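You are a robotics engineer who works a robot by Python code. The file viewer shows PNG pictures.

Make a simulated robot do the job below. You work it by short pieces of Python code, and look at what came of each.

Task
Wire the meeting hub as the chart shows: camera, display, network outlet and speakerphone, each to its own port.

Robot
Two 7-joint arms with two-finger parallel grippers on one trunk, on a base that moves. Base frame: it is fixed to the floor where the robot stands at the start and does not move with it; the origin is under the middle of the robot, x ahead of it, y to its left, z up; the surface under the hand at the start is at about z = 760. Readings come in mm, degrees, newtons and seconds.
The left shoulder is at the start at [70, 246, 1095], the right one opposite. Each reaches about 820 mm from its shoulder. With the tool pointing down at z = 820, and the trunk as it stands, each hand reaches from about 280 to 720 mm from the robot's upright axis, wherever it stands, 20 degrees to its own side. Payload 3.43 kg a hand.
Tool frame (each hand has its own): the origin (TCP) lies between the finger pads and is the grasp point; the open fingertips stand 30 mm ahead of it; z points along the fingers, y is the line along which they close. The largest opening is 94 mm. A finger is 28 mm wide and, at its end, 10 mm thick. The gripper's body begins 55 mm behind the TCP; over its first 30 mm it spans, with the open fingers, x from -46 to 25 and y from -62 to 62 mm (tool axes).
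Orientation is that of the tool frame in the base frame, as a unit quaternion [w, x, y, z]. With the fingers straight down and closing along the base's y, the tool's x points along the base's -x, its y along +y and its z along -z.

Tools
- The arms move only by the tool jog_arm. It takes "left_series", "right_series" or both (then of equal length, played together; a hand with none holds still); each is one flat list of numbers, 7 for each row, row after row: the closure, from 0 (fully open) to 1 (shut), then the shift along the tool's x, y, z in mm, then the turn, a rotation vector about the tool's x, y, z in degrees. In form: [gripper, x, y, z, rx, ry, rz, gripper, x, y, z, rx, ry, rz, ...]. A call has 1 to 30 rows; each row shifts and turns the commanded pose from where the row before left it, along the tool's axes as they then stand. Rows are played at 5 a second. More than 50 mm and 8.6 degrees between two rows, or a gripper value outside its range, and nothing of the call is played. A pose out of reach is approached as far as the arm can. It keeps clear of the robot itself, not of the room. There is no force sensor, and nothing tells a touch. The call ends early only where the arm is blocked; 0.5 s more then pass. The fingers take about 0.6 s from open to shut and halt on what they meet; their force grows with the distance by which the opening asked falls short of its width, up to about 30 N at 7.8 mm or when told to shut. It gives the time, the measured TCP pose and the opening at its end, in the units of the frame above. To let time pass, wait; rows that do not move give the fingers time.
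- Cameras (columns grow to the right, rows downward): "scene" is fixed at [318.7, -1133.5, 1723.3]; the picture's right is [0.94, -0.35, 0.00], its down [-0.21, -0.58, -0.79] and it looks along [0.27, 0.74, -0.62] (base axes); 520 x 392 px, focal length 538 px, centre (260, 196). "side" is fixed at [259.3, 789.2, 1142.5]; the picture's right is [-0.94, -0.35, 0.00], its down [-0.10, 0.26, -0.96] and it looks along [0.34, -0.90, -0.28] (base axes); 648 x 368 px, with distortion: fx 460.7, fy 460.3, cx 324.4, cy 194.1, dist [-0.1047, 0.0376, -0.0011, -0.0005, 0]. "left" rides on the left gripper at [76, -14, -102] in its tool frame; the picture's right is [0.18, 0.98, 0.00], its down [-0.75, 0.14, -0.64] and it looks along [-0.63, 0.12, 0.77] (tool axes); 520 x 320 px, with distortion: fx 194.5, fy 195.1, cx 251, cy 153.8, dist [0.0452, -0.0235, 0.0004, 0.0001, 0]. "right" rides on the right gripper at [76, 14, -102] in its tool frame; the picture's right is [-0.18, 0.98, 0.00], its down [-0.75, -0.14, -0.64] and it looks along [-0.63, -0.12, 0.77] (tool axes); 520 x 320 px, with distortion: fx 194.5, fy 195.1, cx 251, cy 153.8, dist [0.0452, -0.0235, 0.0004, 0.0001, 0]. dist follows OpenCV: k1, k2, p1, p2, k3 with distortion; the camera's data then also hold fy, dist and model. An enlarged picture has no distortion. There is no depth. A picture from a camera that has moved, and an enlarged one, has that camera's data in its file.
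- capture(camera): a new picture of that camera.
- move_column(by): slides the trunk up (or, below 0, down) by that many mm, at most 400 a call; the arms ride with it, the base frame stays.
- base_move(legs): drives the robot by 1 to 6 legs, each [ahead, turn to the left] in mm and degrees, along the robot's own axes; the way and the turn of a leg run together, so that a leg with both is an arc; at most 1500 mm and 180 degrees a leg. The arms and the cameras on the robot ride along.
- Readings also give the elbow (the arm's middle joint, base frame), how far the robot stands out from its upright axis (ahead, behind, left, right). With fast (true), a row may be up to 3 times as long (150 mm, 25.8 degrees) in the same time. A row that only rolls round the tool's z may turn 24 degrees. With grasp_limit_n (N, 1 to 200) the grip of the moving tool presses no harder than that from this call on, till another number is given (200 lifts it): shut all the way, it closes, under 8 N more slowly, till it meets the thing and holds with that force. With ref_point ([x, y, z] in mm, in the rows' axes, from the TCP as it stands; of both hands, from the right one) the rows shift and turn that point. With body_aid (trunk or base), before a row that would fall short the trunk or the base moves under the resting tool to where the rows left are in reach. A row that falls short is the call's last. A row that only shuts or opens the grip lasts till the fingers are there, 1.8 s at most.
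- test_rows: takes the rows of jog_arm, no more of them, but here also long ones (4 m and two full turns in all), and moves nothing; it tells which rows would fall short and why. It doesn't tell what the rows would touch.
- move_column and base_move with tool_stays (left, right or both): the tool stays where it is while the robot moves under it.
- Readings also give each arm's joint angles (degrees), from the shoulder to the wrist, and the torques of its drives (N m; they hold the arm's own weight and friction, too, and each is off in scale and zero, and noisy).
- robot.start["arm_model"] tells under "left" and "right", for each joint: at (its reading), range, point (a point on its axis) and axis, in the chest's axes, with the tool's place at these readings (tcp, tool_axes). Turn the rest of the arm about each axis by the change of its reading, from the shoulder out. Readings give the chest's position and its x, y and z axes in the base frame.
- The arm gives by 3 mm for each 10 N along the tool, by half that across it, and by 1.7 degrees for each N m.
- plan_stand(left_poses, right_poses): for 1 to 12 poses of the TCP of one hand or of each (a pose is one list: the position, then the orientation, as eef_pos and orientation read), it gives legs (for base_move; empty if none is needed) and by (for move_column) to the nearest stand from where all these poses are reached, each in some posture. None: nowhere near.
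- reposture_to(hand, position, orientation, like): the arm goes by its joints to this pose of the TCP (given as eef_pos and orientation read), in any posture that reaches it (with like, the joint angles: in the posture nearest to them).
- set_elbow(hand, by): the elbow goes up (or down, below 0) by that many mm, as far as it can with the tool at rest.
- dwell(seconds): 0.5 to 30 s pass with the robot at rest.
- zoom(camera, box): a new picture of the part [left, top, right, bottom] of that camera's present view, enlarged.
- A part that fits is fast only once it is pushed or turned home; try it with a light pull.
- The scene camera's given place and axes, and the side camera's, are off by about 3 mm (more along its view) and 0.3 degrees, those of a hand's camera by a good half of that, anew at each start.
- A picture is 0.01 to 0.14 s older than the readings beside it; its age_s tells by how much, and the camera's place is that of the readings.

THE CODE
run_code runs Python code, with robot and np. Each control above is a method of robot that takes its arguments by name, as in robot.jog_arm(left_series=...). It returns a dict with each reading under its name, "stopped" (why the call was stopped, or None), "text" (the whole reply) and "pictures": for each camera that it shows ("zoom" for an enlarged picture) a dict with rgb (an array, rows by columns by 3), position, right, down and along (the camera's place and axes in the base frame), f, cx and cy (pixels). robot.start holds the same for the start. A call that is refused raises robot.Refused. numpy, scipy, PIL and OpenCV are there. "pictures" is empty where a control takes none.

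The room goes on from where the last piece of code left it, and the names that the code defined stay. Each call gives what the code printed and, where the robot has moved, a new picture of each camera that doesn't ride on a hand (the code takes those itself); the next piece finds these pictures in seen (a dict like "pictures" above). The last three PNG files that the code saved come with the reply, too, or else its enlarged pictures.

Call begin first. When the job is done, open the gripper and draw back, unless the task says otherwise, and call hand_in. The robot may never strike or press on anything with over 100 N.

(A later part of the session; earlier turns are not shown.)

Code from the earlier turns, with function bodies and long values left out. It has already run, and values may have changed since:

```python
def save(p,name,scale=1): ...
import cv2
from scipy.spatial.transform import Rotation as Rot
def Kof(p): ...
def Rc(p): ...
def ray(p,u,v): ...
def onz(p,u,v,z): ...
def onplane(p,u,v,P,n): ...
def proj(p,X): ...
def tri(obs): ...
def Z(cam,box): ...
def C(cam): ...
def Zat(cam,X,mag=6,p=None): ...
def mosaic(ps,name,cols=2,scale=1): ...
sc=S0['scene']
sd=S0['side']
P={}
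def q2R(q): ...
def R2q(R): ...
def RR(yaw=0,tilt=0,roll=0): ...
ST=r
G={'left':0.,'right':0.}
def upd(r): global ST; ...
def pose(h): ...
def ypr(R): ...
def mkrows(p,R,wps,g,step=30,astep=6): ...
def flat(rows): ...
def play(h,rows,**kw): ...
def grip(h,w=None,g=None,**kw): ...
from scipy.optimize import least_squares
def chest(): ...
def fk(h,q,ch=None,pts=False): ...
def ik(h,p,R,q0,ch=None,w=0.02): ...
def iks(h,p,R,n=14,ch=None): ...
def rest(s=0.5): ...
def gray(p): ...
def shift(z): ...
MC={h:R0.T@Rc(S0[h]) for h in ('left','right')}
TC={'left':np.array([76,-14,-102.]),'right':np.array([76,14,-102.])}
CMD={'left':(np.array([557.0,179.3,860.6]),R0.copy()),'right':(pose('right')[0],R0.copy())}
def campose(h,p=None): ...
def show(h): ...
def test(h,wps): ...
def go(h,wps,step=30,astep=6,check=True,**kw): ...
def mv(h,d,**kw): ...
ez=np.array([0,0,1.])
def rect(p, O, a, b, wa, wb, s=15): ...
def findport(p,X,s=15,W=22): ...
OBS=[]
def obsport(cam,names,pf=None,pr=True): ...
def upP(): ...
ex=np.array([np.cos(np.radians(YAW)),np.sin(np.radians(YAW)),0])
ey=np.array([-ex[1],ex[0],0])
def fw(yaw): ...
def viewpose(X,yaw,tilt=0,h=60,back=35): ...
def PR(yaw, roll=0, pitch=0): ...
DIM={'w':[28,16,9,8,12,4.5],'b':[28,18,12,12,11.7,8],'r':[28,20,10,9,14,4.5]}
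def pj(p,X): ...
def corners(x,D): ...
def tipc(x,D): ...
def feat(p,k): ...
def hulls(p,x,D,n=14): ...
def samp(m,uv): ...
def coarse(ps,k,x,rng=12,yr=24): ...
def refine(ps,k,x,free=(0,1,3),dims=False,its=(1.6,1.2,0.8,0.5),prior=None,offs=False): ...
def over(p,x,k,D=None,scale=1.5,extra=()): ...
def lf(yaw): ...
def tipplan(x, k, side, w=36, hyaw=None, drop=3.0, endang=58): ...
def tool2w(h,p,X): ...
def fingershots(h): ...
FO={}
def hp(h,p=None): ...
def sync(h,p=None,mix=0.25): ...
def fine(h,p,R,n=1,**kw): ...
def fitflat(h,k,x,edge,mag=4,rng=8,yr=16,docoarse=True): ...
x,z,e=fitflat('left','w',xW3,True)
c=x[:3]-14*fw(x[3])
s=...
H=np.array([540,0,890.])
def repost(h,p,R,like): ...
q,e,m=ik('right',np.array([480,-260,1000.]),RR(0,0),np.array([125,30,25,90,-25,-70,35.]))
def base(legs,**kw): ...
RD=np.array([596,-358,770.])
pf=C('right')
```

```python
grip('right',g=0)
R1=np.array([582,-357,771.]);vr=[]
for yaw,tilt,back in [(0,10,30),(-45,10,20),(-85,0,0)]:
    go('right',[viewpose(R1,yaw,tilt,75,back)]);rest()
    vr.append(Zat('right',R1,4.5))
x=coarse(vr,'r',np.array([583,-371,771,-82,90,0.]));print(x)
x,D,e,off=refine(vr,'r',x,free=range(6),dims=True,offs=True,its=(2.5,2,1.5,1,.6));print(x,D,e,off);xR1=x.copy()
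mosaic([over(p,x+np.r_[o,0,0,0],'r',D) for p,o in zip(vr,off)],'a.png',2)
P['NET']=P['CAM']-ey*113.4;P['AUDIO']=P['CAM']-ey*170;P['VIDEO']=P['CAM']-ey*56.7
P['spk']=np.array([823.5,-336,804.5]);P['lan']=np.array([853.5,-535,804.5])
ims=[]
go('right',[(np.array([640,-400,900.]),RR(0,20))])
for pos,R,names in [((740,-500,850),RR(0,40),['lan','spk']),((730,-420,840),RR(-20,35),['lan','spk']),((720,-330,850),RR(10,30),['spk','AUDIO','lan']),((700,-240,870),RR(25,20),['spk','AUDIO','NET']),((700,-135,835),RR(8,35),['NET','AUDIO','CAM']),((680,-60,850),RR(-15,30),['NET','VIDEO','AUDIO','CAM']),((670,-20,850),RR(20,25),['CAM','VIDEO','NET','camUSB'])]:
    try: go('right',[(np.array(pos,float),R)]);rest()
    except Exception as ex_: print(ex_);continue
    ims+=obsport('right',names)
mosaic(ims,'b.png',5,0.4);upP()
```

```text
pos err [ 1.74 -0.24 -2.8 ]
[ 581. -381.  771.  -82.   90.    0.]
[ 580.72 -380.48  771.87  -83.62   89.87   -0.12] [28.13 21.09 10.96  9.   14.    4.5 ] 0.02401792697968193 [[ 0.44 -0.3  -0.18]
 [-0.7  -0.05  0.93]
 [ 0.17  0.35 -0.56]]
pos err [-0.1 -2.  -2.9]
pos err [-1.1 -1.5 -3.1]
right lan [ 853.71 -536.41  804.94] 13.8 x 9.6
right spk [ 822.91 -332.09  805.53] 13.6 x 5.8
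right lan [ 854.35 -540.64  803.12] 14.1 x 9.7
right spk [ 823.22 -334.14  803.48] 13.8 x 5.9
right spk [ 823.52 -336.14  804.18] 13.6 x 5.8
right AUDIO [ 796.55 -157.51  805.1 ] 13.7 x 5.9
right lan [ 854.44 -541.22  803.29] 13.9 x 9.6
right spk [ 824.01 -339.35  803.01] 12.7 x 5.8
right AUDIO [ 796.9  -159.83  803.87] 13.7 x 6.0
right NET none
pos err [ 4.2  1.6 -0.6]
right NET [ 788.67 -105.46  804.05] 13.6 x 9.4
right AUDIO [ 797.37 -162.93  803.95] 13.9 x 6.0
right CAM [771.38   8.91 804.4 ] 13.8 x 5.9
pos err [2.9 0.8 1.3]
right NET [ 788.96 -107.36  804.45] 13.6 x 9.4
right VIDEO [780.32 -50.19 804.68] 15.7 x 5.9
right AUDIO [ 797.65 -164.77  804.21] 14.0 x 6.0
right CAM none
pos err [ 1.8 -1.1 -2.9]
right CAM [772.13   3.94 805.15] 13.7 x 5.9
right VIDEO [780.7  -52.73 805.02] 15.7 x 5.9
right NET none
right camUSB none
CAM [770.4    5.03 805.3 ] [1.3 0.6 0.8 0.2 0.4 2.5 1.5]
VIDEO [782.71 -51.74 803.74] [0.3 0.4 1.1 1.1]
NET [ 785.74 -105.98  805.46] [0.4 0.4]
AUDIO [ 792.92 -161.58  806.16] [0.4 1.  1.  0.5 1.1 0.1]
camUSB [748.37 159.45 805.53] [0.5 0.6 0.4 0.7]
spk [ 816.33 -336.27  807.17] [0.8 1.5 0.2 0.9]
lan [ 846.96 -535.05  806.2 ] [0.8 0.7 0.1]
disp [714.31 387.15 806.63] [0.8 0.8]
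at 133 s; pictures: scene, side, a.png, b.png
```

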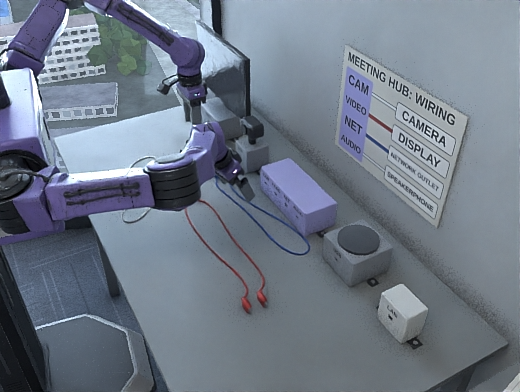

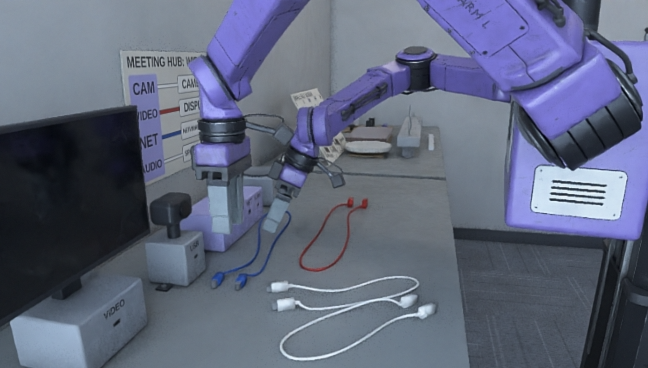

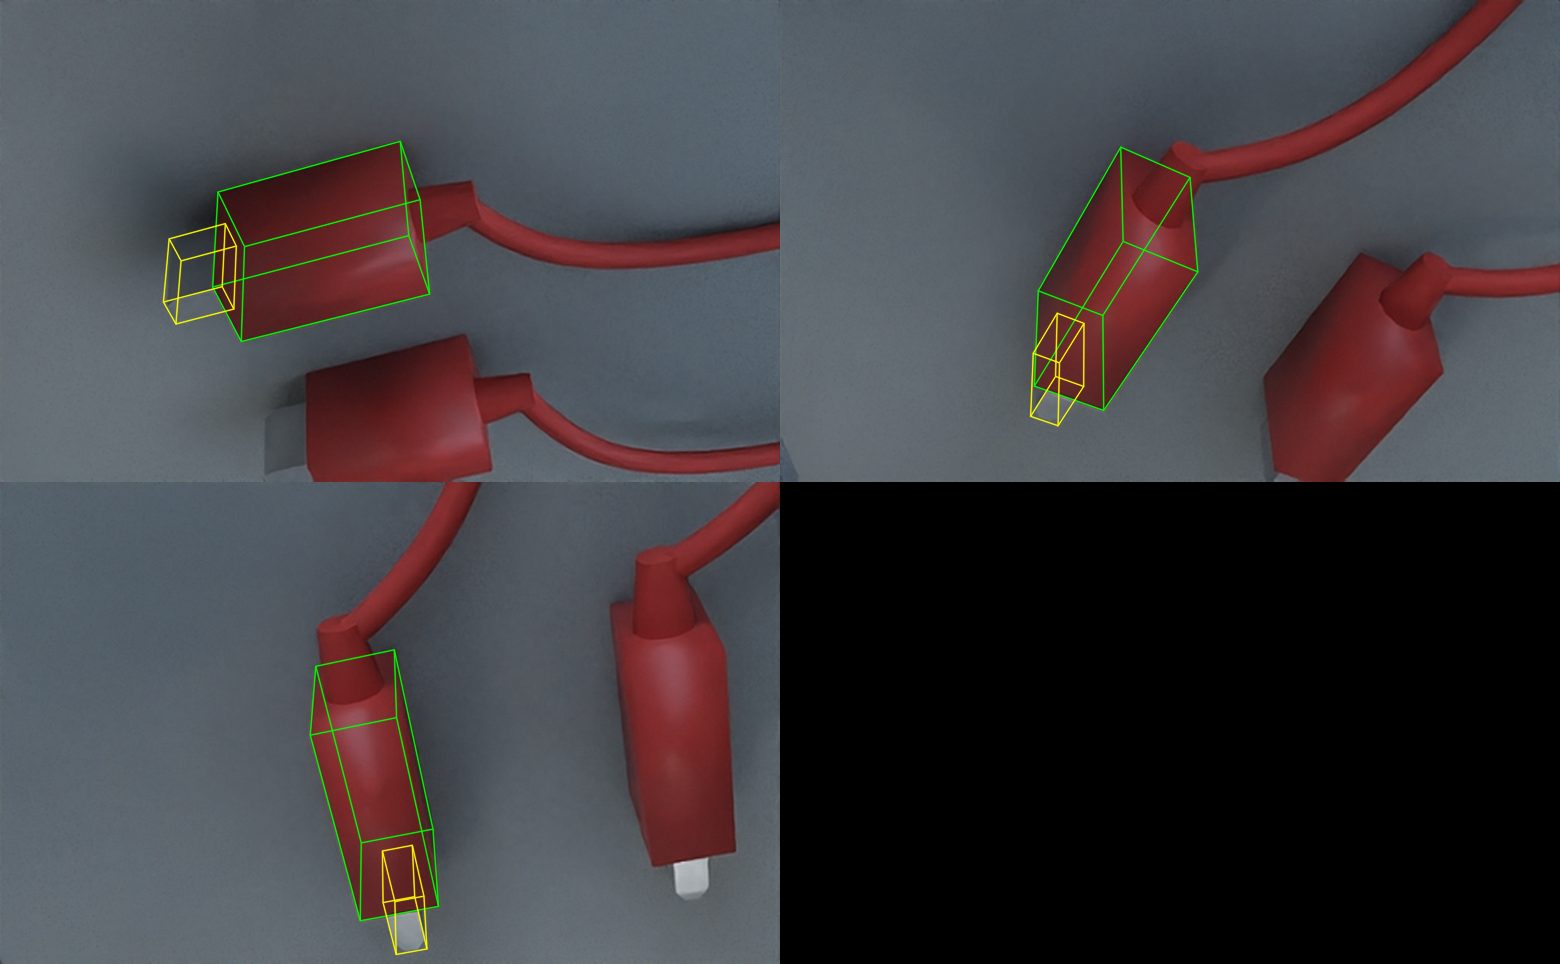

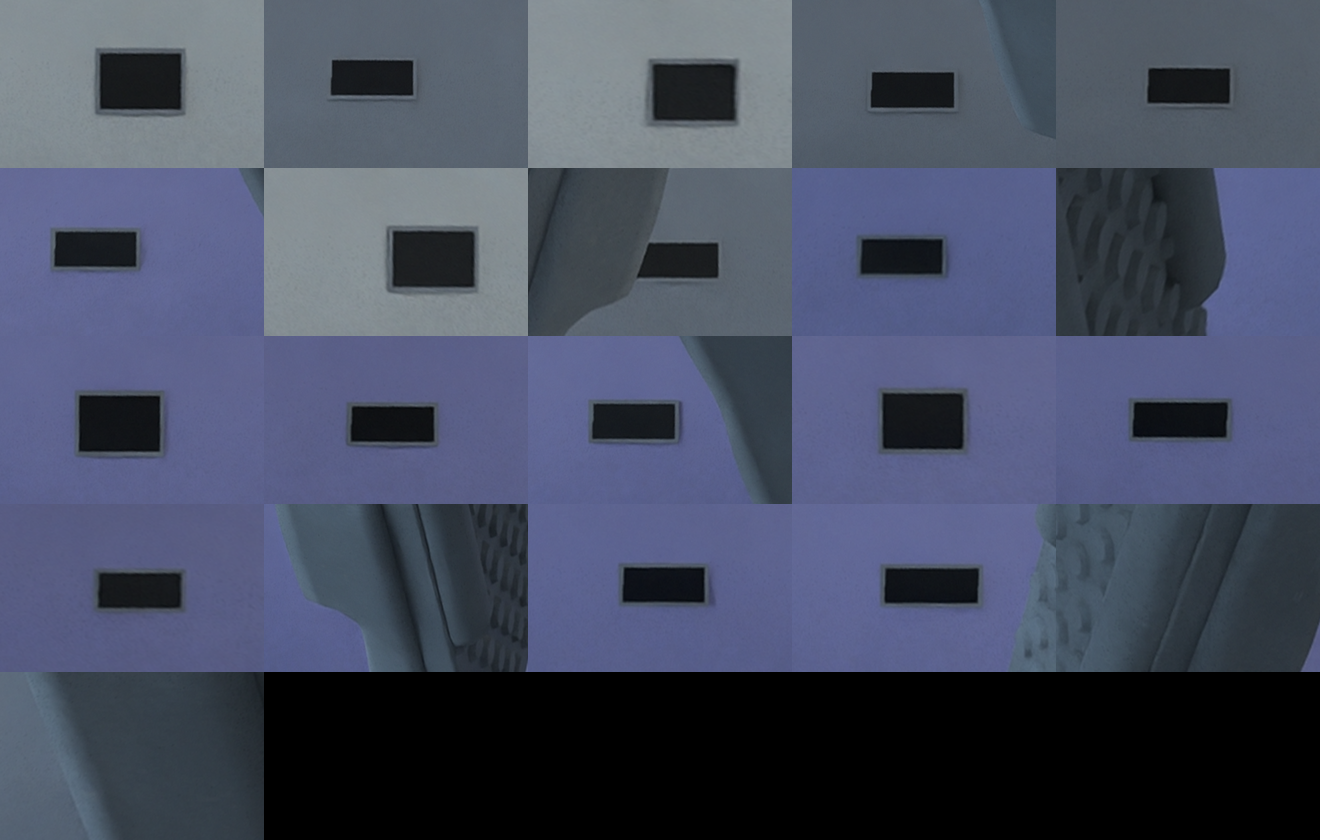

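```python
DIM['r']=[28,21,11,9,14,4.5]
go('right',[(np.array([560,-150,930.]),RR(0,10))]);go('left',[(np.array([560,200,960.]),RR(0,0))])
OBS=[o for o in OBS if not(o[0]=='right' and o[1]=='spk' and abs(onplane(o[2],*o[3],P['spk'],ex)[1]+336.3)>1.4)]
def fixobs(cam,n):
    pf=C(cam);z=Zat(cam,P[n],6,pf)
    guess=P[n]+np.array(GUESS[cam]);d,im=findport(z,guess)
    if d: OBS.append((cam,n,{k:v for k,v in z.items() if k!='rgb'},d['uv']));print(cam,n,d['X']-P[n],d['w'],d['h'])
    return im
GUESS={'scene':[0,-5,2],'side':[0,-5,0]}
ims=[fixobs('scene',n) for n in('camUSB','disp')]+[fixobs('side',n) for n in P]
mosaic(ims,'a.png',5,0.4)
names=list(P);cams=['left','right','scene','side']
def corr(cam,p,c):
    q=dict(p);q.pop('_R',None);R=Rc(p);R2=R@Rot.from_rotvec(np.radians(c[3:])).as_matrix()
    q['position']=np.array(p['position'])+R@c[:3];q['right'],q['down'],q['along']=R2.T;return q
def ba():
    def f(v):
        X=v[:16].reshape(8,2);zz_=v[16];cs=v[17:].reshape(4,6);r=[]
        for cam,n,p,uv in OBS:
            o,d=ray(corr(cam,p,cs[cams.index(cam)]),*uv);e=np.r_[X[names.index(n)],zz_]-o
            r+=list((e-d*(e@d))/(0.6 if cam in('left','right') else 0.25))
        for i in range(4): r+=list(cs[i,:3]/(1.3 if i<2 else 3))+list(cs[i,3:]/(0.15 if i<2 else 0.3))
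        for i,h in enumerate(('left','right')):
            seen_=MC[h].T@(np.array([0,0,30])+FO[h]-TC[h])
            true=MC[h]@(Rot.from_rotvec(np.radians(cs[i,3:])).as_matrix()@seen_+cs[i,:3])+TC[h]
            r+=list((true-[0,0,30])/np.array([0.4,0.2,0.7]))
        hb=X[:4];r+=list((hb[0]-2*hb[1]+hb[2])*10)+list((hb[1]-2*hb[2]+hb[3])*10)
        return np.array(r)
    s=least_squares(f,np.r_[np.array([P[n][:2] for n in names]).ravel(),805,np.zeros(24)],loss='soft_l1')
    return s
s=ba();print(s.x[:16].reshape(8,2),s.x[16]);print(s.x[17:].reshape(4,6));print(np.abs(s.fun).max(),s.fun.std())
X=s.x[:16].reshape(8,2);print(X@ex[:2],X@ey[:2], np.degrees(np.arctan2(X[3,0]-X[0,0],X[0,1]-X[3,1])))
```

```text
pos err [ 0.3  2.7 -4.6]
pos err [-2.9 -1.3 -0.5]
side CAM [-0.29 -3.07  0.75] 13.860565695145189 5.872092875801161
side VIDEO [  0.87 -10.75  -1.29] 16.163156684674412 5.905754290866199
side NET [-0.51 -1.61  1.38] 13.746568726989455 9.190671031573837
side AUDIO [-0.87  0.78  1.53] 13.841338598777886 5.959293094951641
side camUSB [-0.24 -3.4  -0.24] 13.220011867931488 5.582751482230303
side lan [-1.19  2.87  2.57] 14.556320720386706 9.519111395784735
side disp [-0.54 -1.42 -0.84] 15.195302683917754 5.650292051707995
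[[ 770.07    4.59]
 [ 778.07  -50.92]
 [ 786.06 -106.43]
 [ 794.05 -161.95]
 [ 747.94  159.02]
 [ 819.24 -336.49]
 [ 847.84 -534.96]
 [ 715.25  386.92]] 805.1862818826476
[[-0.53 -0.32 -0.58  0.03  0.05 -0.01]
 [ 0.99 -0.66  2.23 -0.01 -0.21 -0.03]
 [-0.03 -1.24  5.14 -0.16  0.4  -0.11]
 [-1.43  0.02 -0.67 -0.11  0.02  0.12]]
2.2813496928944232 0.6650519308065962
[762.1  761.7  761.31 760.91 763.31 759.71 758.31 765.06] [-110.62 -166.7  -222.78 -278.87   45.39 -455.22 -655.73  275.62] 8.193826869056796
at 136 s; pictures: scene, side, a.png
```

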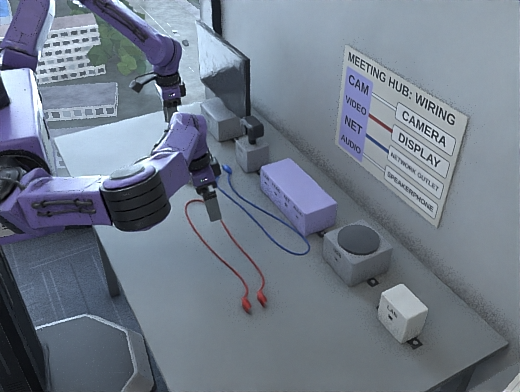

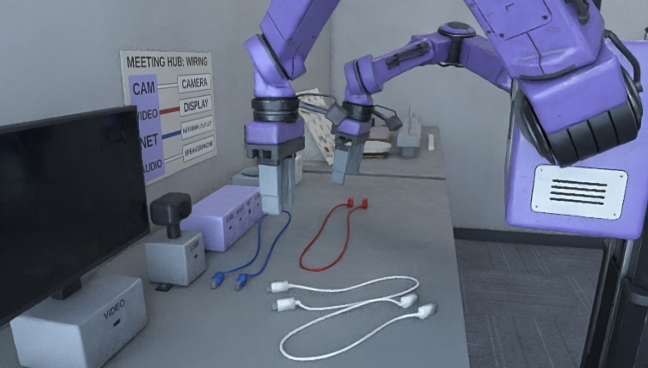

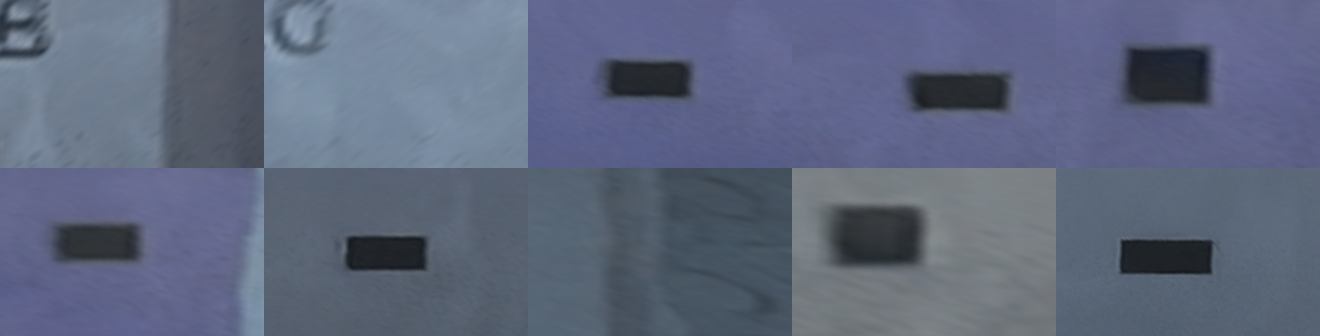

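```python
CS={c:s.x[17:].reshape(4,6)[i] for i,c in enumerate(cams)}
for i,n in enumerate(names): P[n]=np.r_[X[i],s.x[16]]
YAW=8.2;ex=fw(YAW);ey=lf(YAW);ZT=760.5
for h in('left','right'):
    TC[h]=TC[h]+MC[h]@CS[h][:3];MC[h]=MC[h]@Rot.from_rotvec(np.radians(CS[h][3:])).as_matrix();FO[h]=np.zeros(3)
def Z(cam,box): return corr(cam,robot.zoom(camera=cam,box=[float(b) for b in box])['pictures']['zoom'],CS[cam])
def C(cam): return corr(cam,robot.capture(camera=cam)['pictures'][cam],CS[cam])
for h in('left','right'): rest();sync(h);show(h)
def elb(h,p,R,q0):
    q,e,m=ik(h,np.array(p,float),R,np.array(q0,float));return q.round(0),round(e,1),round(m)
qn=[115,30,40,85,-25,-60,40]
for Hx,Hy,yaw in((640,0,0),(640,-80,0),(640,-80,-20),(640,0,-20),(680,-60,-10)):
  H=np.array([Hx,Hy,880.])
  for rb in(15,30):
    RA=RR(yaw,0,rb-90);RB=RR(yaw,22,rb)
    print(H,yaw,rb,'A',*elb('left',H-22*RA[:,2],RA,qn),'B',*elb('right',H-22*RB[:,2]-20*fw(yaw),RB,qn))
```

```text
left cmd [557.08 197.8  959.65] [ 0.05 -0.17  0.13] | read [557.1 198.7 959.5] cam [557.08 197.51 959.7 ] [ 0.05 -0.17  0.13] w 34.3 q [151.  30.  28. 115. -28. -69.  62.]
right cmd [ 560.21 -147.5   926.3 ] [-0.02  9.93 -0.  ] | read [ 560.1 -147.4  925.6] cam [ 560.25 -147.53  926.53] [-0.02  9.93 -0.  ] w 94.3 q [119.  46.  62. 120. -60. -85.  95.]
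[640.   0. 880.] 0 15 A [ 96.  37.  56.  88.  31. -48. -17.] 0.0 56 B [116.  24.  59. 109. -81. -55. 106.] 0.0 35
[640.   0. 880.] 0 30 A [100.  37.  59.  92.   0. -41.  10.] 0.0 52 B [125.  25.  46. 114. -90. -26. 105.] 0.0 30
[640. -80. 880.] 0 15 A [ 92.  27.  60.  85.  31. -40. -18.] 0.0 50 B [117.  39.  57. 117. -83. -56.  98.] 0.0 27
[640. -80. 880.] 0 30 A [ 97.  26.  63.  87.  -4. -34.  14.] 0.0 49 B [128.  40.  40. 119. -83. -26.  87.] 0.0 25
[640. -80. 880.] -20 15 A [ 86.  16.  66.  60.  24. -75.   2.] 0.0 39 B [125.  28.  50. 116. -84. -57. 128.] 0.0 28
[640. -80. 880.] -20 30 A [ 92.  17.  67.  66.   6. -68.  13.] 0.0 40 B [141.  18.  29. 123.  53.  20. -37.] 0.1 21
[640.   0. 880.] -20 15 A [ 90.  26.  60.  66.  30. -81.  -0.] 0.0 49 B [122.  13.  55. 107. -79. -59. 133.] 0.0 36
[640.   0. 880.] -20 30 A [ 97.  27.  60.  72.  13. -72.   8.] 0.0 50 B [ 117.   25.   56.  115. -103.  -50.  145.] 0.1 27
[680. -60. 880.] -10 15 A [ 87.  19.  64.  61.  27. -67.  -1.] 0.0 42 B [119.  27.  54. 106. -80. -54. 108.] 0.0 38
[680. -60. 880.] -10 30 A [ 93.  19.  65.  65.   7. -61.  13.] 0.0 42 B [140.   8.  23. 111. -45.  -2.  69.] 0.0 30
at 137 s; pictures: scene, side
```

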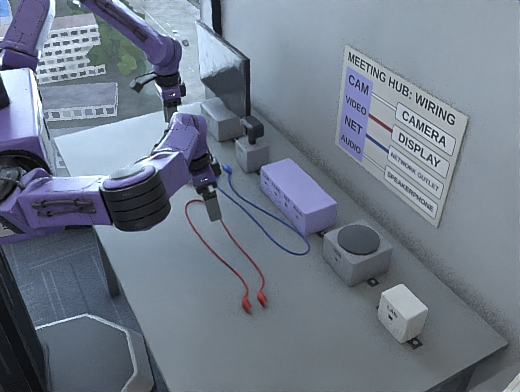

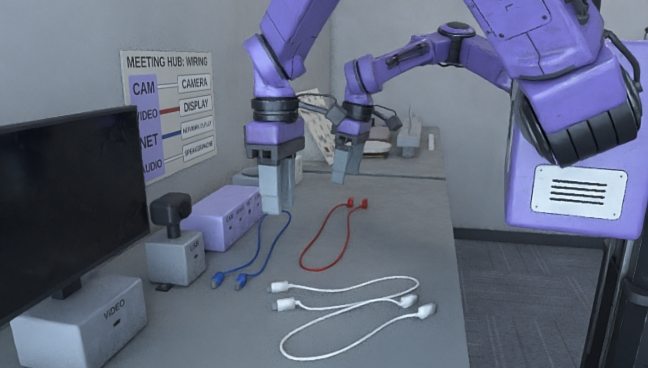

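```python
TB=22.
def other(h): return 'right' if h=='left' else 'left'
def sgn(A): return 1 if A=='left' else -1
OVL=7.0;TIPZ=2.5
def Apose(A,k,H,yaw,rb):
    s_=sgn(A);R=RR(yaw,0,s_*(rb-90));W=DIM[k][1]
    return H+fw(yaw)*(14-OVL)-R[:,2]*(30-(W/2-TIPZ)),R
def Bpose(o,Rp,ac=-10,zc=-4,tb=None):
    R=Rp@RR(0,TB if tb is None else tb)
    return o+Rp@np.array([ac,0,zc])-R@np.array([-14,0,30.]),R
H=np.array([640,-20,880.])
pA,RA=Apose('left','b',H,0,15);pB,RB=Bpose(H,PR(0,15),ac=-13)
grip('left',12);grip('right',30)
fine('right',pB-60*RB[:,2]-20*ey,RB)
fine('left',pA,RA);show('left')
print(test('right',[(pB-40*RB[:,2],RB),(pB,RB)]))
fine('right',pB-30*RB[:,2],RB)
go('right',[(pB,RB)],step=8);rest();show('right');show('left')
mosaic([Zat('left',H,3),Zat('right',H,3),Zat('scene',H,5),Zat('side',H,4)],'a.png',2,1.2)
```

```text
pos err [ 2.14 -3.5   1.43]
pos err [ 3.1   1.77 -1.3 ]
left cmd [647.     4.63 886.6 ] [ -0.  -0. -75.] | read [646.1   4.7 885.3] cam [646.59   5.32 886.44] [ -0.82   0.99 -75.07] w 12.6 q [ 81.  38.  76.  86.   6. -46.  -2.]
every row is in reach
pos err [-0.78 -3.09  0.46]
right cmd [602.78 -24.81 897.94] [-0. 22. 15.] | read [601.8 -27.9 898.4] cam [602.77 -26.93 898.21] [-0.34 22.15 15.09] w 30.3 q [108.  32.  67. 114. -86. -64. 108.]
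left cmd [647.     4.63 886.6 ] [ -0.  -0. -75.] | read [646.1   4.6 885.3] cam [646.7    5.33 886.44] [ -0.78   0.95 -75.08] w 12.6 q [ 80.  39.  77.  86.   5. -46.  -1.]
at 149 s; pictures: scene, side, a.png
```

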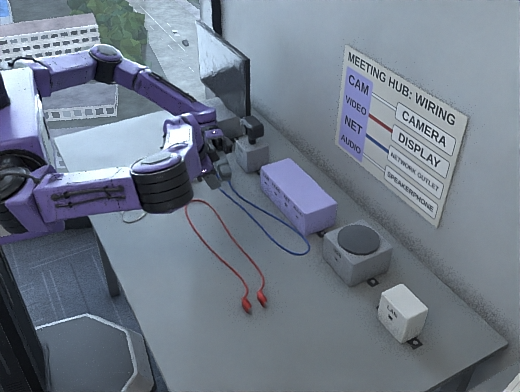

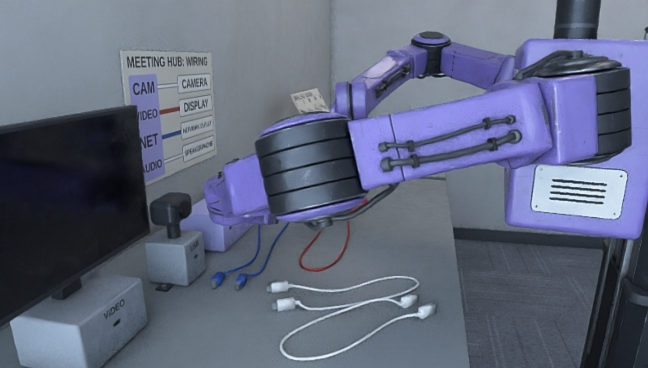

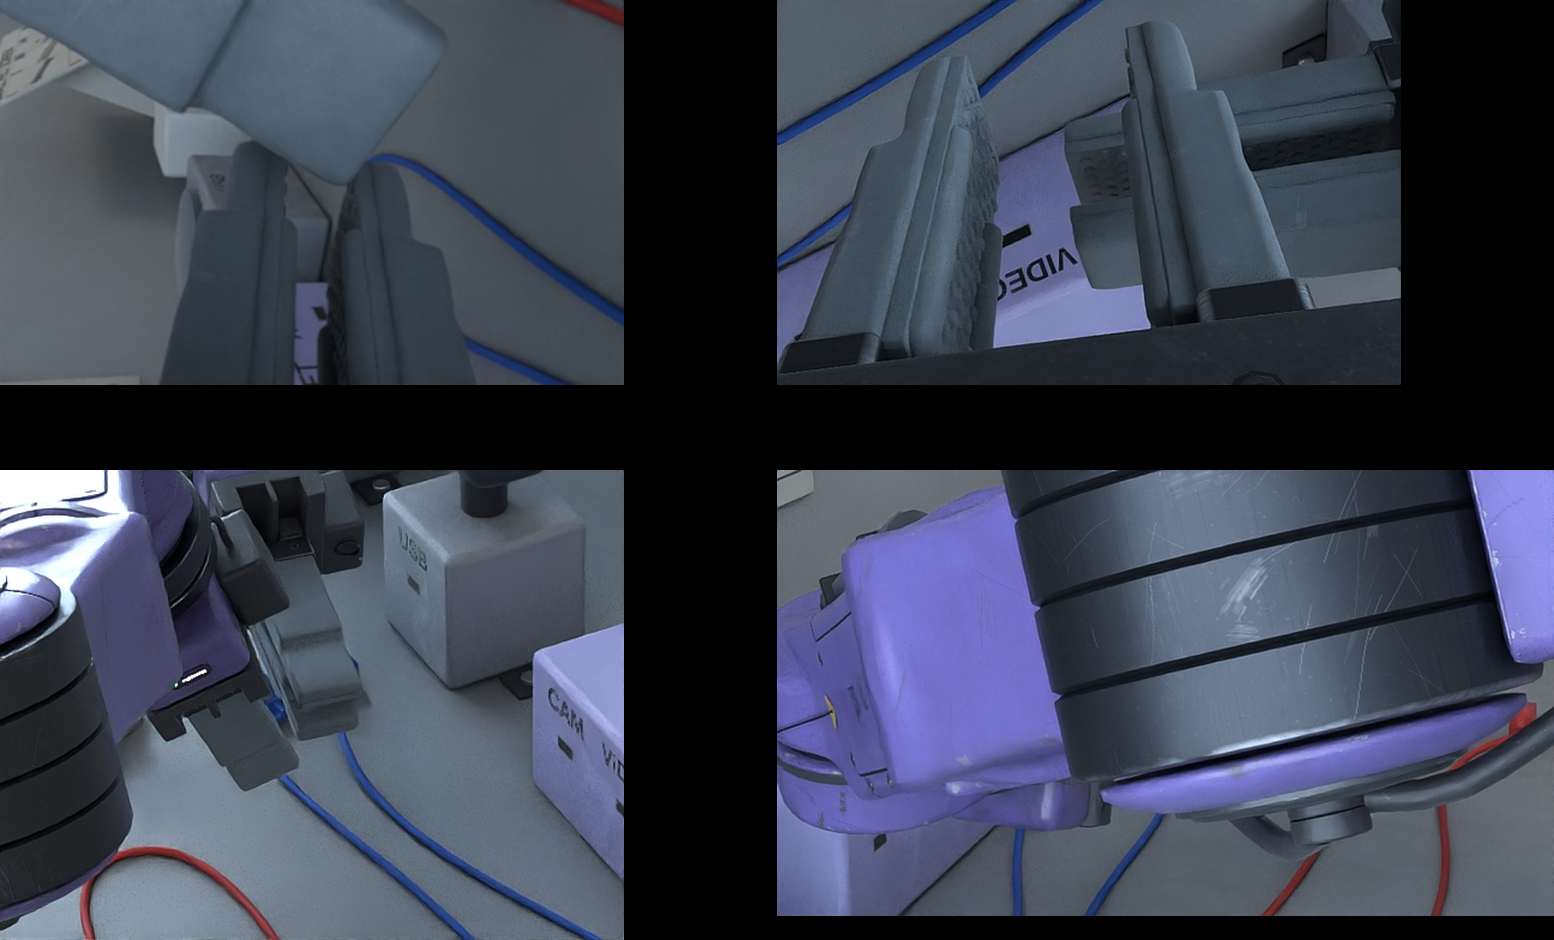

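```python
def fine(h,p,R,n=3,tol=0.8,atol=0.35,gain=0.6,**kw):
    p=np.array(p,float);ok=go(h,[(p,R)],**kw)
    for i in range(n):
        rest();sync(h);p0,R0_=CMD[h]
        rv=Rot.from_matrix(R@R0_.T).as_rotvec()
        if np.linalg.norm(p0-p)<tol and np.degrees(np.linalg.norm(rv))<atol: break
        go(h,[(p0+gain*(p-p0),Rot.from_rotvec(gain*rv).as_matrix()@R0_)],check=False);CMD[h]=(p,R.copy())
    return ok
def go(h,wps,step=30,astep=6,check=True,**kw):
    p,R=CMD[h]
    if check:
        t=test(h,wps)
        if 'every row is in reach' not in t: raise Exception(t)
    ok=play(h,mkrows(p,R,wps,G[h],step,astep),**kw)
    if ok: CMD[h]=(np.array(wps[-1][0],float),wps[-1][1].copy())
    else: sync(h)
    e=pose(h)[0]-wps[-1][0]
    if np.linalg.norm(e)>6: print('pos err',e)
    return ok
go('right',[(pB-60*RB[:,2],RB),(np.array([540,-200,980.]),RR(0,0))])
go('left',[(pA-40*RA[:,2],RA),(np.array([540,200,980.]),RR(0,0))])
def moveto(x,y,hd):
    x0,y0,h0=ST['robot x, y, heading'];d=np.hypot(x-x0,y-y0);a=np.degrees(np.arctan2(y-y0,x-x0))
    if abs(a)>90: a-=180*np.sign(a);d=-d
    base([[0,float(a-h0)],[float(d),0],[0,float(hd-a)]])
moveto(150,-200,0);show('left');show('right')
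```

```text
[154.2, -200.8, 0.6] [154.5, -201.5, 1095.3]
left cmd [583.65   4.8  980.22] [ 0.84 -0.03  0.13] | read [584.3   4.4 978.8] cam [583.44   4.94 980.7 ] [ 0.84 -0.03  0.13] w 12.6 q [152.  38.  33. 118. -30. -77.  69.]
right cmd [ 584.59 -396.55  979.94] [ 0.44 -0.01  0.16] | read [ 584.6 -396.3  977.8] cam [ 584.59 -396.63  980.65] [ 0.44 -0.01  0.16] w 30.3 q [ 126.   56.   63.  119.  -40. -101.   89.]
at 164 s; pictures: scene, side
```

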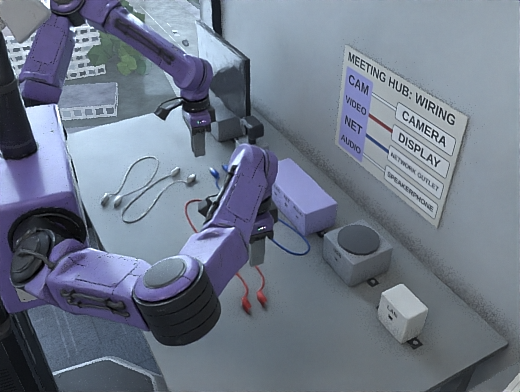

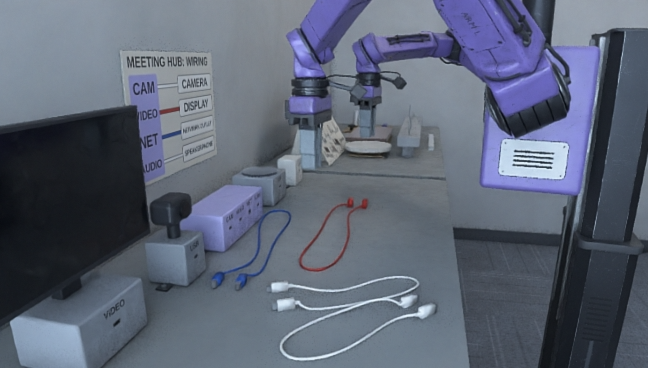

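```python
def pickpose(x,k):
    p=x[:3]+fw(x[3])*(14-OVL);p[2]=ZT+TIPZ+30;return p,RR(x[3],0)
def hover(A,k,x0,up=24,via=True,**kw):
    p,R=pickpose(np.array(x0,float),k)
    grip(A,DIM[k][2]+20)
    if via: go(A,[(p+90*ez,R)])
    fine(A,p+up*ez,R,n=1)
    x,z,e=fitflat(A,k,x0,True,**kw);sync(A,z);print('plug',x,'res',round(e,3))
    return x,z
xb=np.array([657.5,161,767.5,104,90,0])
x,z=hover('left','b',xb)
mosaic([over(z,x,'b')],'a.png',1);show('left')
```

```text
plug [658.25 161.58 767.5  104.06  90.     0.  ] res 0.07
left cmd [655.4  168.59 817.32] [103.96   0.01   0.18] | read [654.9 168.5 816.3] cam [655.57 168.62 817.65] [103.96   0.01   0.18] w 32.6 q [133.  29.   4.  96. -24. -47. 125.]
at 171 s; pictures: scene, side, a.png
```

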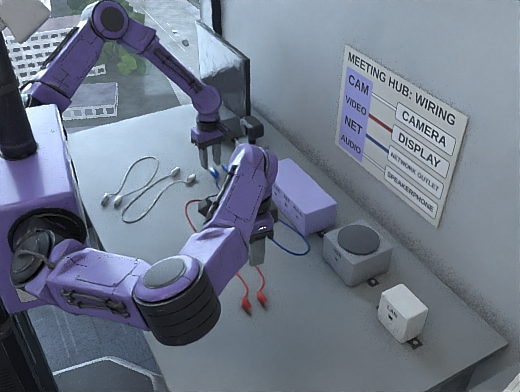

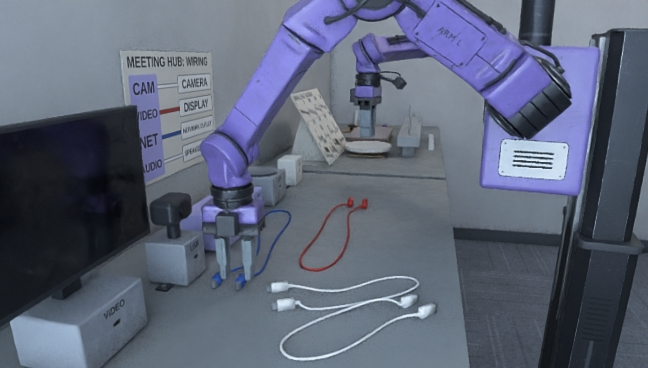

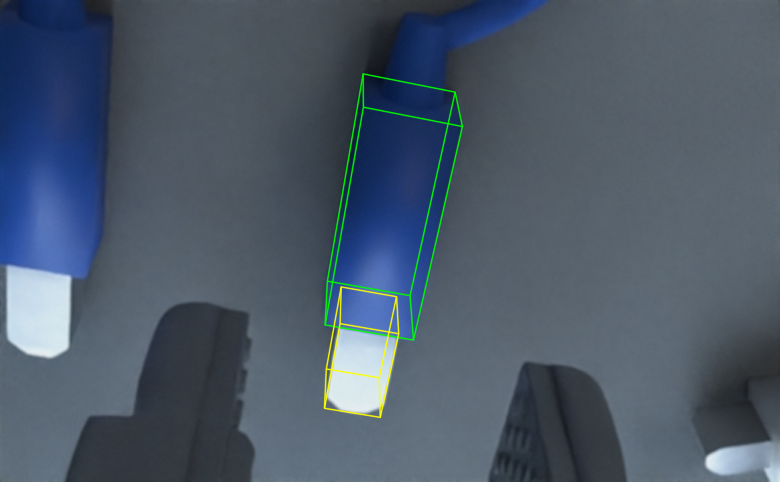

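```python
def x2T(x): return np.array(x[:3],float),PR(*x[3:6])
def T2x(o,R):
    e=Rot.from_matrix(R).as_euler('ZYX',degrees=True);return np.r_[o,e[0],e[2],-e[1]]
def rel(h,z,x):
    o,R=hp(h,z);return R.T@(x[:3]-o),R.T@PR(*x[3:6])
def unrel(h,z,rl):
    o,R=hp(h,z);return T2x(o+R@rl[0],R@rl[1])
def descend(A,k,x):
    p,R=pickpose(x,k)
    go(A,[(p+6*ez,R)],step=8);rest()
    x2,z,e=fitflat(A,k,x,True,docoarse=False);sync(A,z,0)
    print('plug',x2,e,'hand',CMD[A][0],ypr(CMD[A][1]))
    if np.linalg.norm(x2[:3]-x[:3])>3.5: x2=x
    p,R=pickpose(x2,k);go(A,[(p,R)],step=4);rest()
    x3,z,e=fitflat(A,k,x2,True,docoarse=False);print('plug',x3,e,'hand',hp(A,z)[0],'rel',rel(A,z,x3)[0])
    return x3,z
x,z=descend('left','b',x);i1=over(z,x,'b')
print(grip('left',DIM['b'][2]-5));rest()
z2=Zat('left',x[:3]-10*fw(x[3]),4);s1=Zat('side',x[:3],6)
mv('left',[0,0,40],step=10);rest();print(ST['left_width'])
z3=Zat('left',x[:3]-10*fw(x[3])+40*ez,4)
mosaic([i1,over(z2,x,'b'),over(z3,x+[0,0,40,0,0,0],'b'),s1],'a.png',2)
```

```text
plug [658.67 161.03 767.5  104.11  90.     0.  ] 0.05858663471843015 hand [656.52 167.02 799.71] [104.01  -0.03   0.18]
plug [659.24 161.31 767.5  104.01  90.     0.  ] 0.03546087571327823 hand [657.38 167.84 792.12] rel [ 6.89 -0.06 24.6 ]
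11.1
11.1
at 178 s; pictures: scene, side, a.png
```

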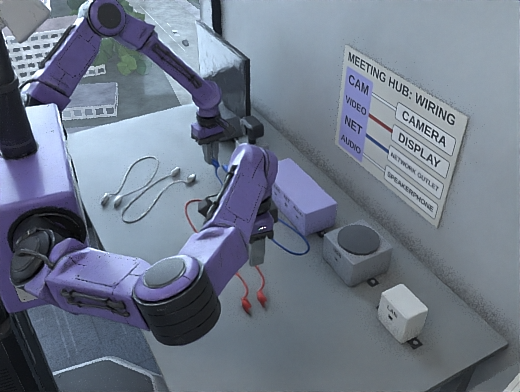

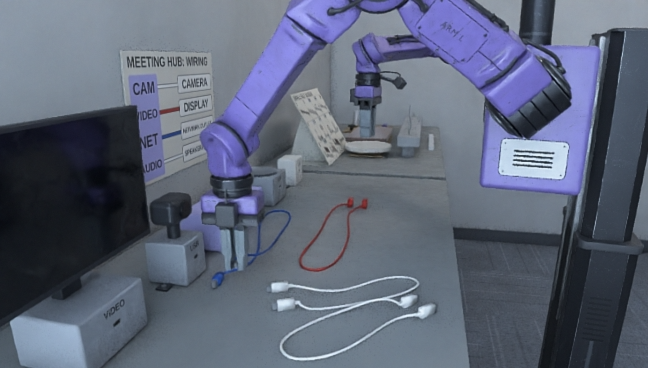

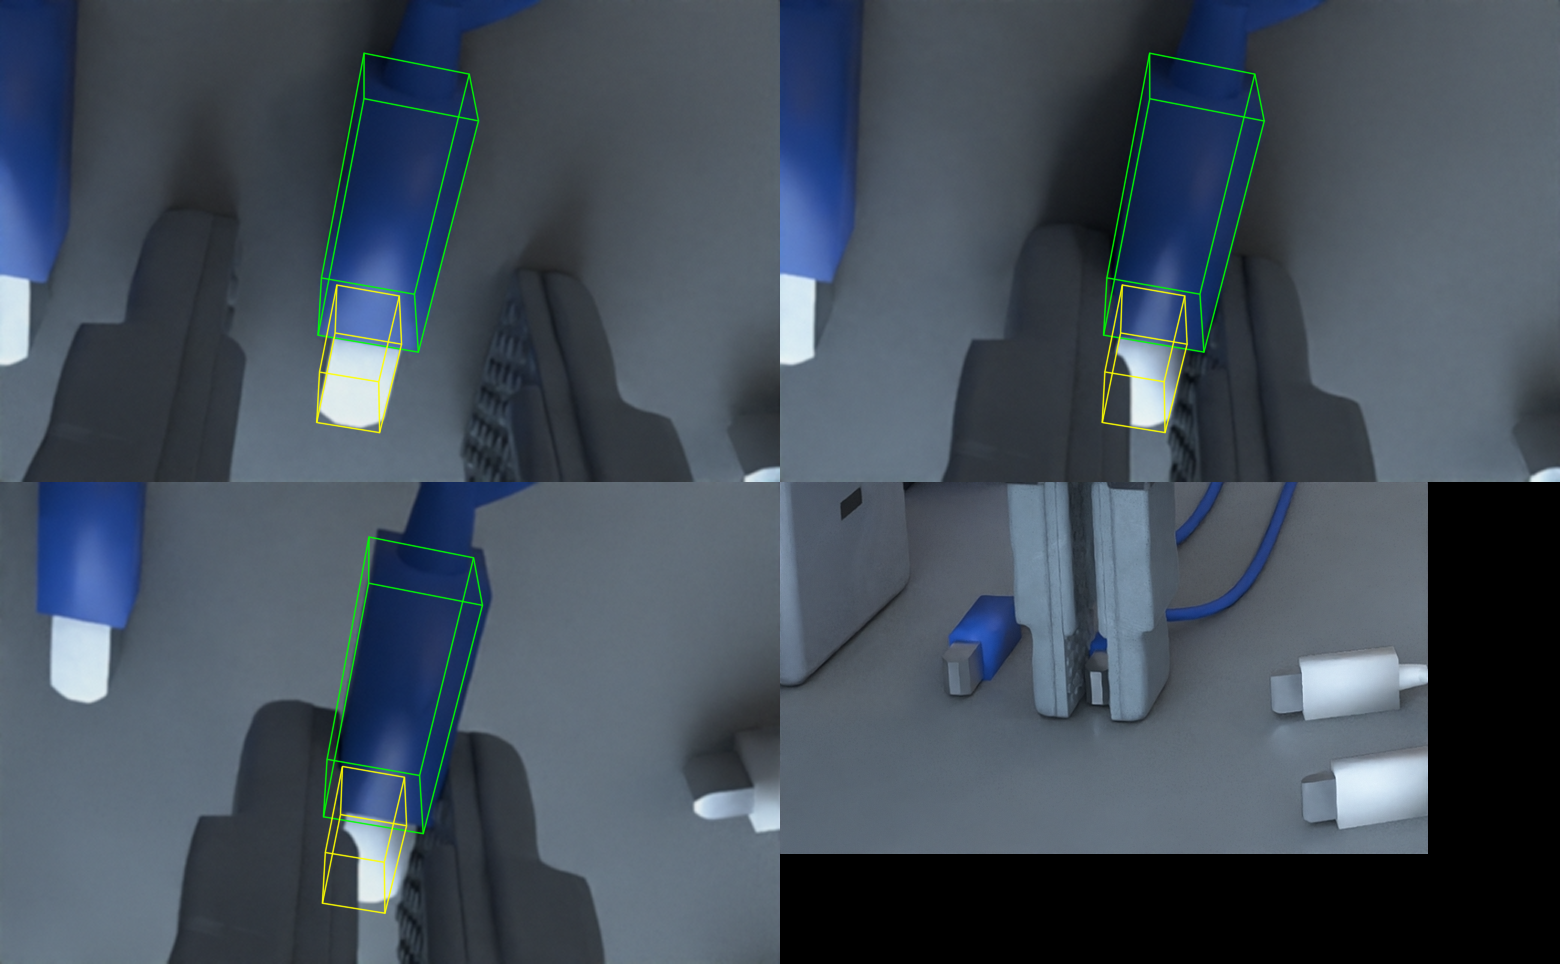

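```python
RELA=rel('left',z,x);RELA[0][1]=0
go('right',[(np.array([600,-400,980.]),RR(0,10))])
H=np.array([675,-210,885.])
pA,RA=Apose('left','b',H,0,15)
go('left',[(np.array([640,130,900.]),RR(95,0)),(np.array([660,-60,910.]),RR(20,0,-10)),(pA,RA)],step=25)
fine('left',pA,RA);show('left')
za=Zat('left',H-10*ex,4);xp=unrel('left',za,RELA);print(xp)
mosaic([over(za,xp,'b'),Zat('scene',H,3)],'a.png',2)
```

```text
left cmd [ 682.   -185.37  891.6 ] [ -0.  -0. -75.] | read [ 682.2 -186.4  888.4] cam [ 680.91 -184.77  890.84] [ -0.54   0.62 -75.21] w 11.1 q [ 75.  41.  85.  88.  -5. -47.   7.]
[ 674.06 -208.56  884.54   -0.21   15.09    0.3 ]
at 189 s; pictures: scene, side, a.png
```

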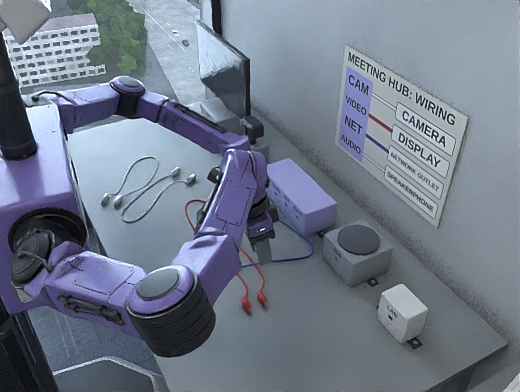

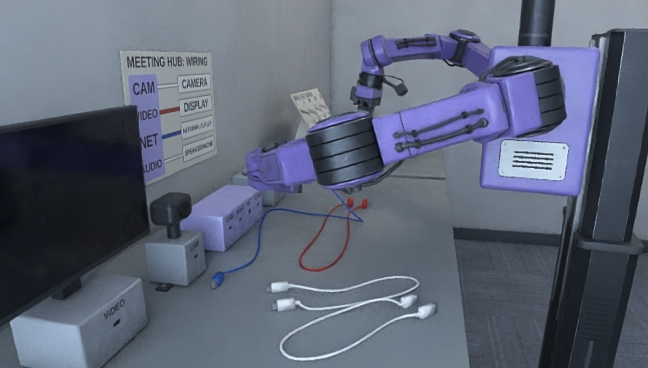

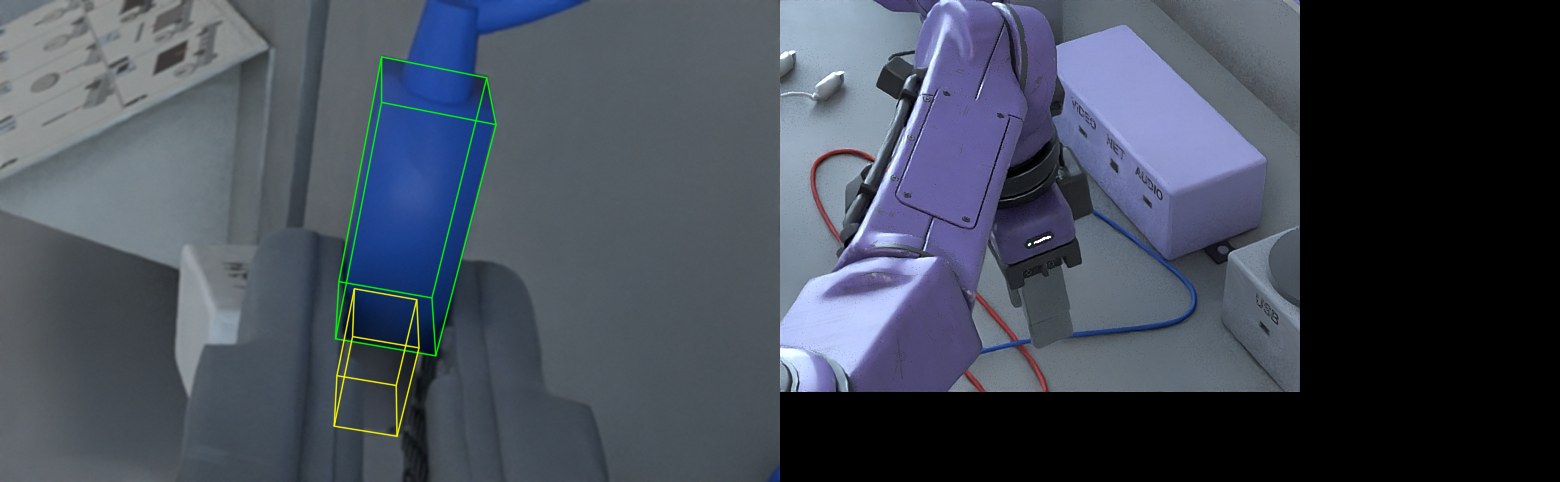

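```python
OCC=[]
def setocc(hs=('left','right'),ps={}):
    OCC.clear()
    for h in hs:
        o,R=hp(h,ps.get(h));w=ST[h+'_width']/2
        for s_ in(-1,1):
            for (xa,ya,yb,za,zb) in((14.3,w+0.6,w+10.5,5,30.3),(14.8,w-2.8,w+15.5,-55,11)):
                OCC.append((o,R,np.array([-xa,min(s_*ya,s_*yb),za]),np.array([xa,max(s_*ya,s_*yb),zb])))
def visible(p,X):
    ok=np.ones(len(X),bool)
    for o,R,lo,hi in OCC:
        a=(np.array(p['position'])-o)@R;b=(X-o)@R;d=b-a
        d=np.where(np.abs(d)<1e-9,1e-9,d);t1=(lo-a)/d;t2=(hi-a)/d
        tn=np.minimum(t1,t2).max(1);tf=np.maximum(t1,t2).min(1)
        ok&=~((tn<tf)&(tn<0.995))
    return ok
def fitgen(ps,k,xf,v0,sig=None,its=(1.6,1.2,0.8,0.5),dbg=False):
    # xf(v,q) -> plug pose for view q
    D=np.array(DIM[k],float);v=np.array(v0,float)
    ms=[cv2.GaussianBlur(feat(p,k),(0,0),1.0) for p in ps]
    for rg in its:
        M=[]
        for q,(p,m) in enumerate(zip(ps,ms)):
            y=xf(v,q);i,j,t,nn,uv=hulls(p,y,D);Cn=corners(y,D);X=Cn[i]*(1-t)+Cn[j]*t;U=pj(p,X)
            sc=p['f']/np.linalg.norm(y[:3]-p['position']);ss=np.arange(-rg*sc,rg*sc+.1,.25)
            Q=U[:,None]+nn[:,None]*ss[None,:,None]
            gr=samp(m,Q-nn[:,None]*.75)-samp(m,Q+nn[:,None]*.75)
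            if k=='w': gr=np.abs(gr)*np.where(gr>0,1,0.5)
            b=gr.argmax(1);w=gr.max(1);ok=(b>0)&(b<len(ss)-1)&(w>0.25*np.median(w))&(w>0)&visible(p,X)
            Hh,Wd=m.shape;ok&=(U[:,0]>3)&(U[:,1]>3)&(U[:,0]<Wd-3)&(U[:,1]<Hh-3)
            M.append((i[ok],j[ok],t[ok],nn[ok],Q[np.arange(len(b)),b][ok],sc))
        def f(v):
            r=[]
            for q,(p,(i,j,t,nn,T,sc)) in enumerate(zip(ps,M)):
                Cn=corners(xf(v,q),D);r.append(((pj(p,Cn[i]*(1-t)+Cn[j]*t)-T)*nn).sum(1)/sc)
            return np.concatenate(r)
        def rho(v):
            r=f(v);r=np.sign(r)*0.15*np.sqrt(np.log1p((r/0.15)**2)+1e-12)
            return r if sig is None else np.r_[r,(v-v0)/np.array(sig)*0.3]
        s=least_squares(rho,v);v=s.x
    for p,m in zip(ps,M): p['_pts']=m[4]
    return v,np.median(np.abs(f(v))),[len(m[0]) for m in M]
_over=over
def over(p,x,k,D=None,scale=1.5,extra=(),gain=1.0):
    q=dict(p);q['rgb']=np.clip(np.asarray(p['rgb'])*gain,0,255)
    im=_over(q,x,k,D,scale,extra)
    for u in p.get('_pts',[]): cv2.circle(im,tuple(np.round(u*scale-.5).astype(int).tolist()),1,(255,0,0),-1)
    return im
def flatx(x):
    x=np.array(x,float);x[4]=(x[4]+90)%180-90;return x
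def lookB(B,k,xp,its=(2.5,1.8,1.2,0.6)):
    zb=Zat(B,xp[:3]-12*fw(xp[3]),4);setocc(ps={B:zb})
    v,e,n=fitgen([zb],k,lambda v,q:xp+np.r_[v,0,0,0],np.zeros(3),sig=[1.5]*3,its=its)
    print('seen by',B,'offset',v,'res',round(e,3),n);return xp+np.r_[v,0,0,0],zb
xp=flatx(xp)
grip('right',DIM['b'][1]+18)
pB,RB=Bpose(*x2T(xp))
go('right',[(pB-80*RB[:,2],RB)]);fine('right',pB-28*RB[:,2],RB);show('right')
xq,zb=lookB('right','b',xp)
mosaic([over(zb,xq,'b',gain=1.3),Zat('left',H,2),Zat('scene',H,6)],'a.png',2)
```

```text
right cmd [ 629.08 -219.99  927.3 ] [-0.13 22.31 15.09] | read [ 631.9 -221.5  926.7] cam [ 629.68 -221.2   926.56] [ 0.02 22.18 15.05] w 32.0 q [113.  33.  67. 117. -82. -66. 110.]
seen by right offset [-0.67 -1.18 -1.39] res 0.054 [46]
at 195 s; pictures: scene, side, a.png
```

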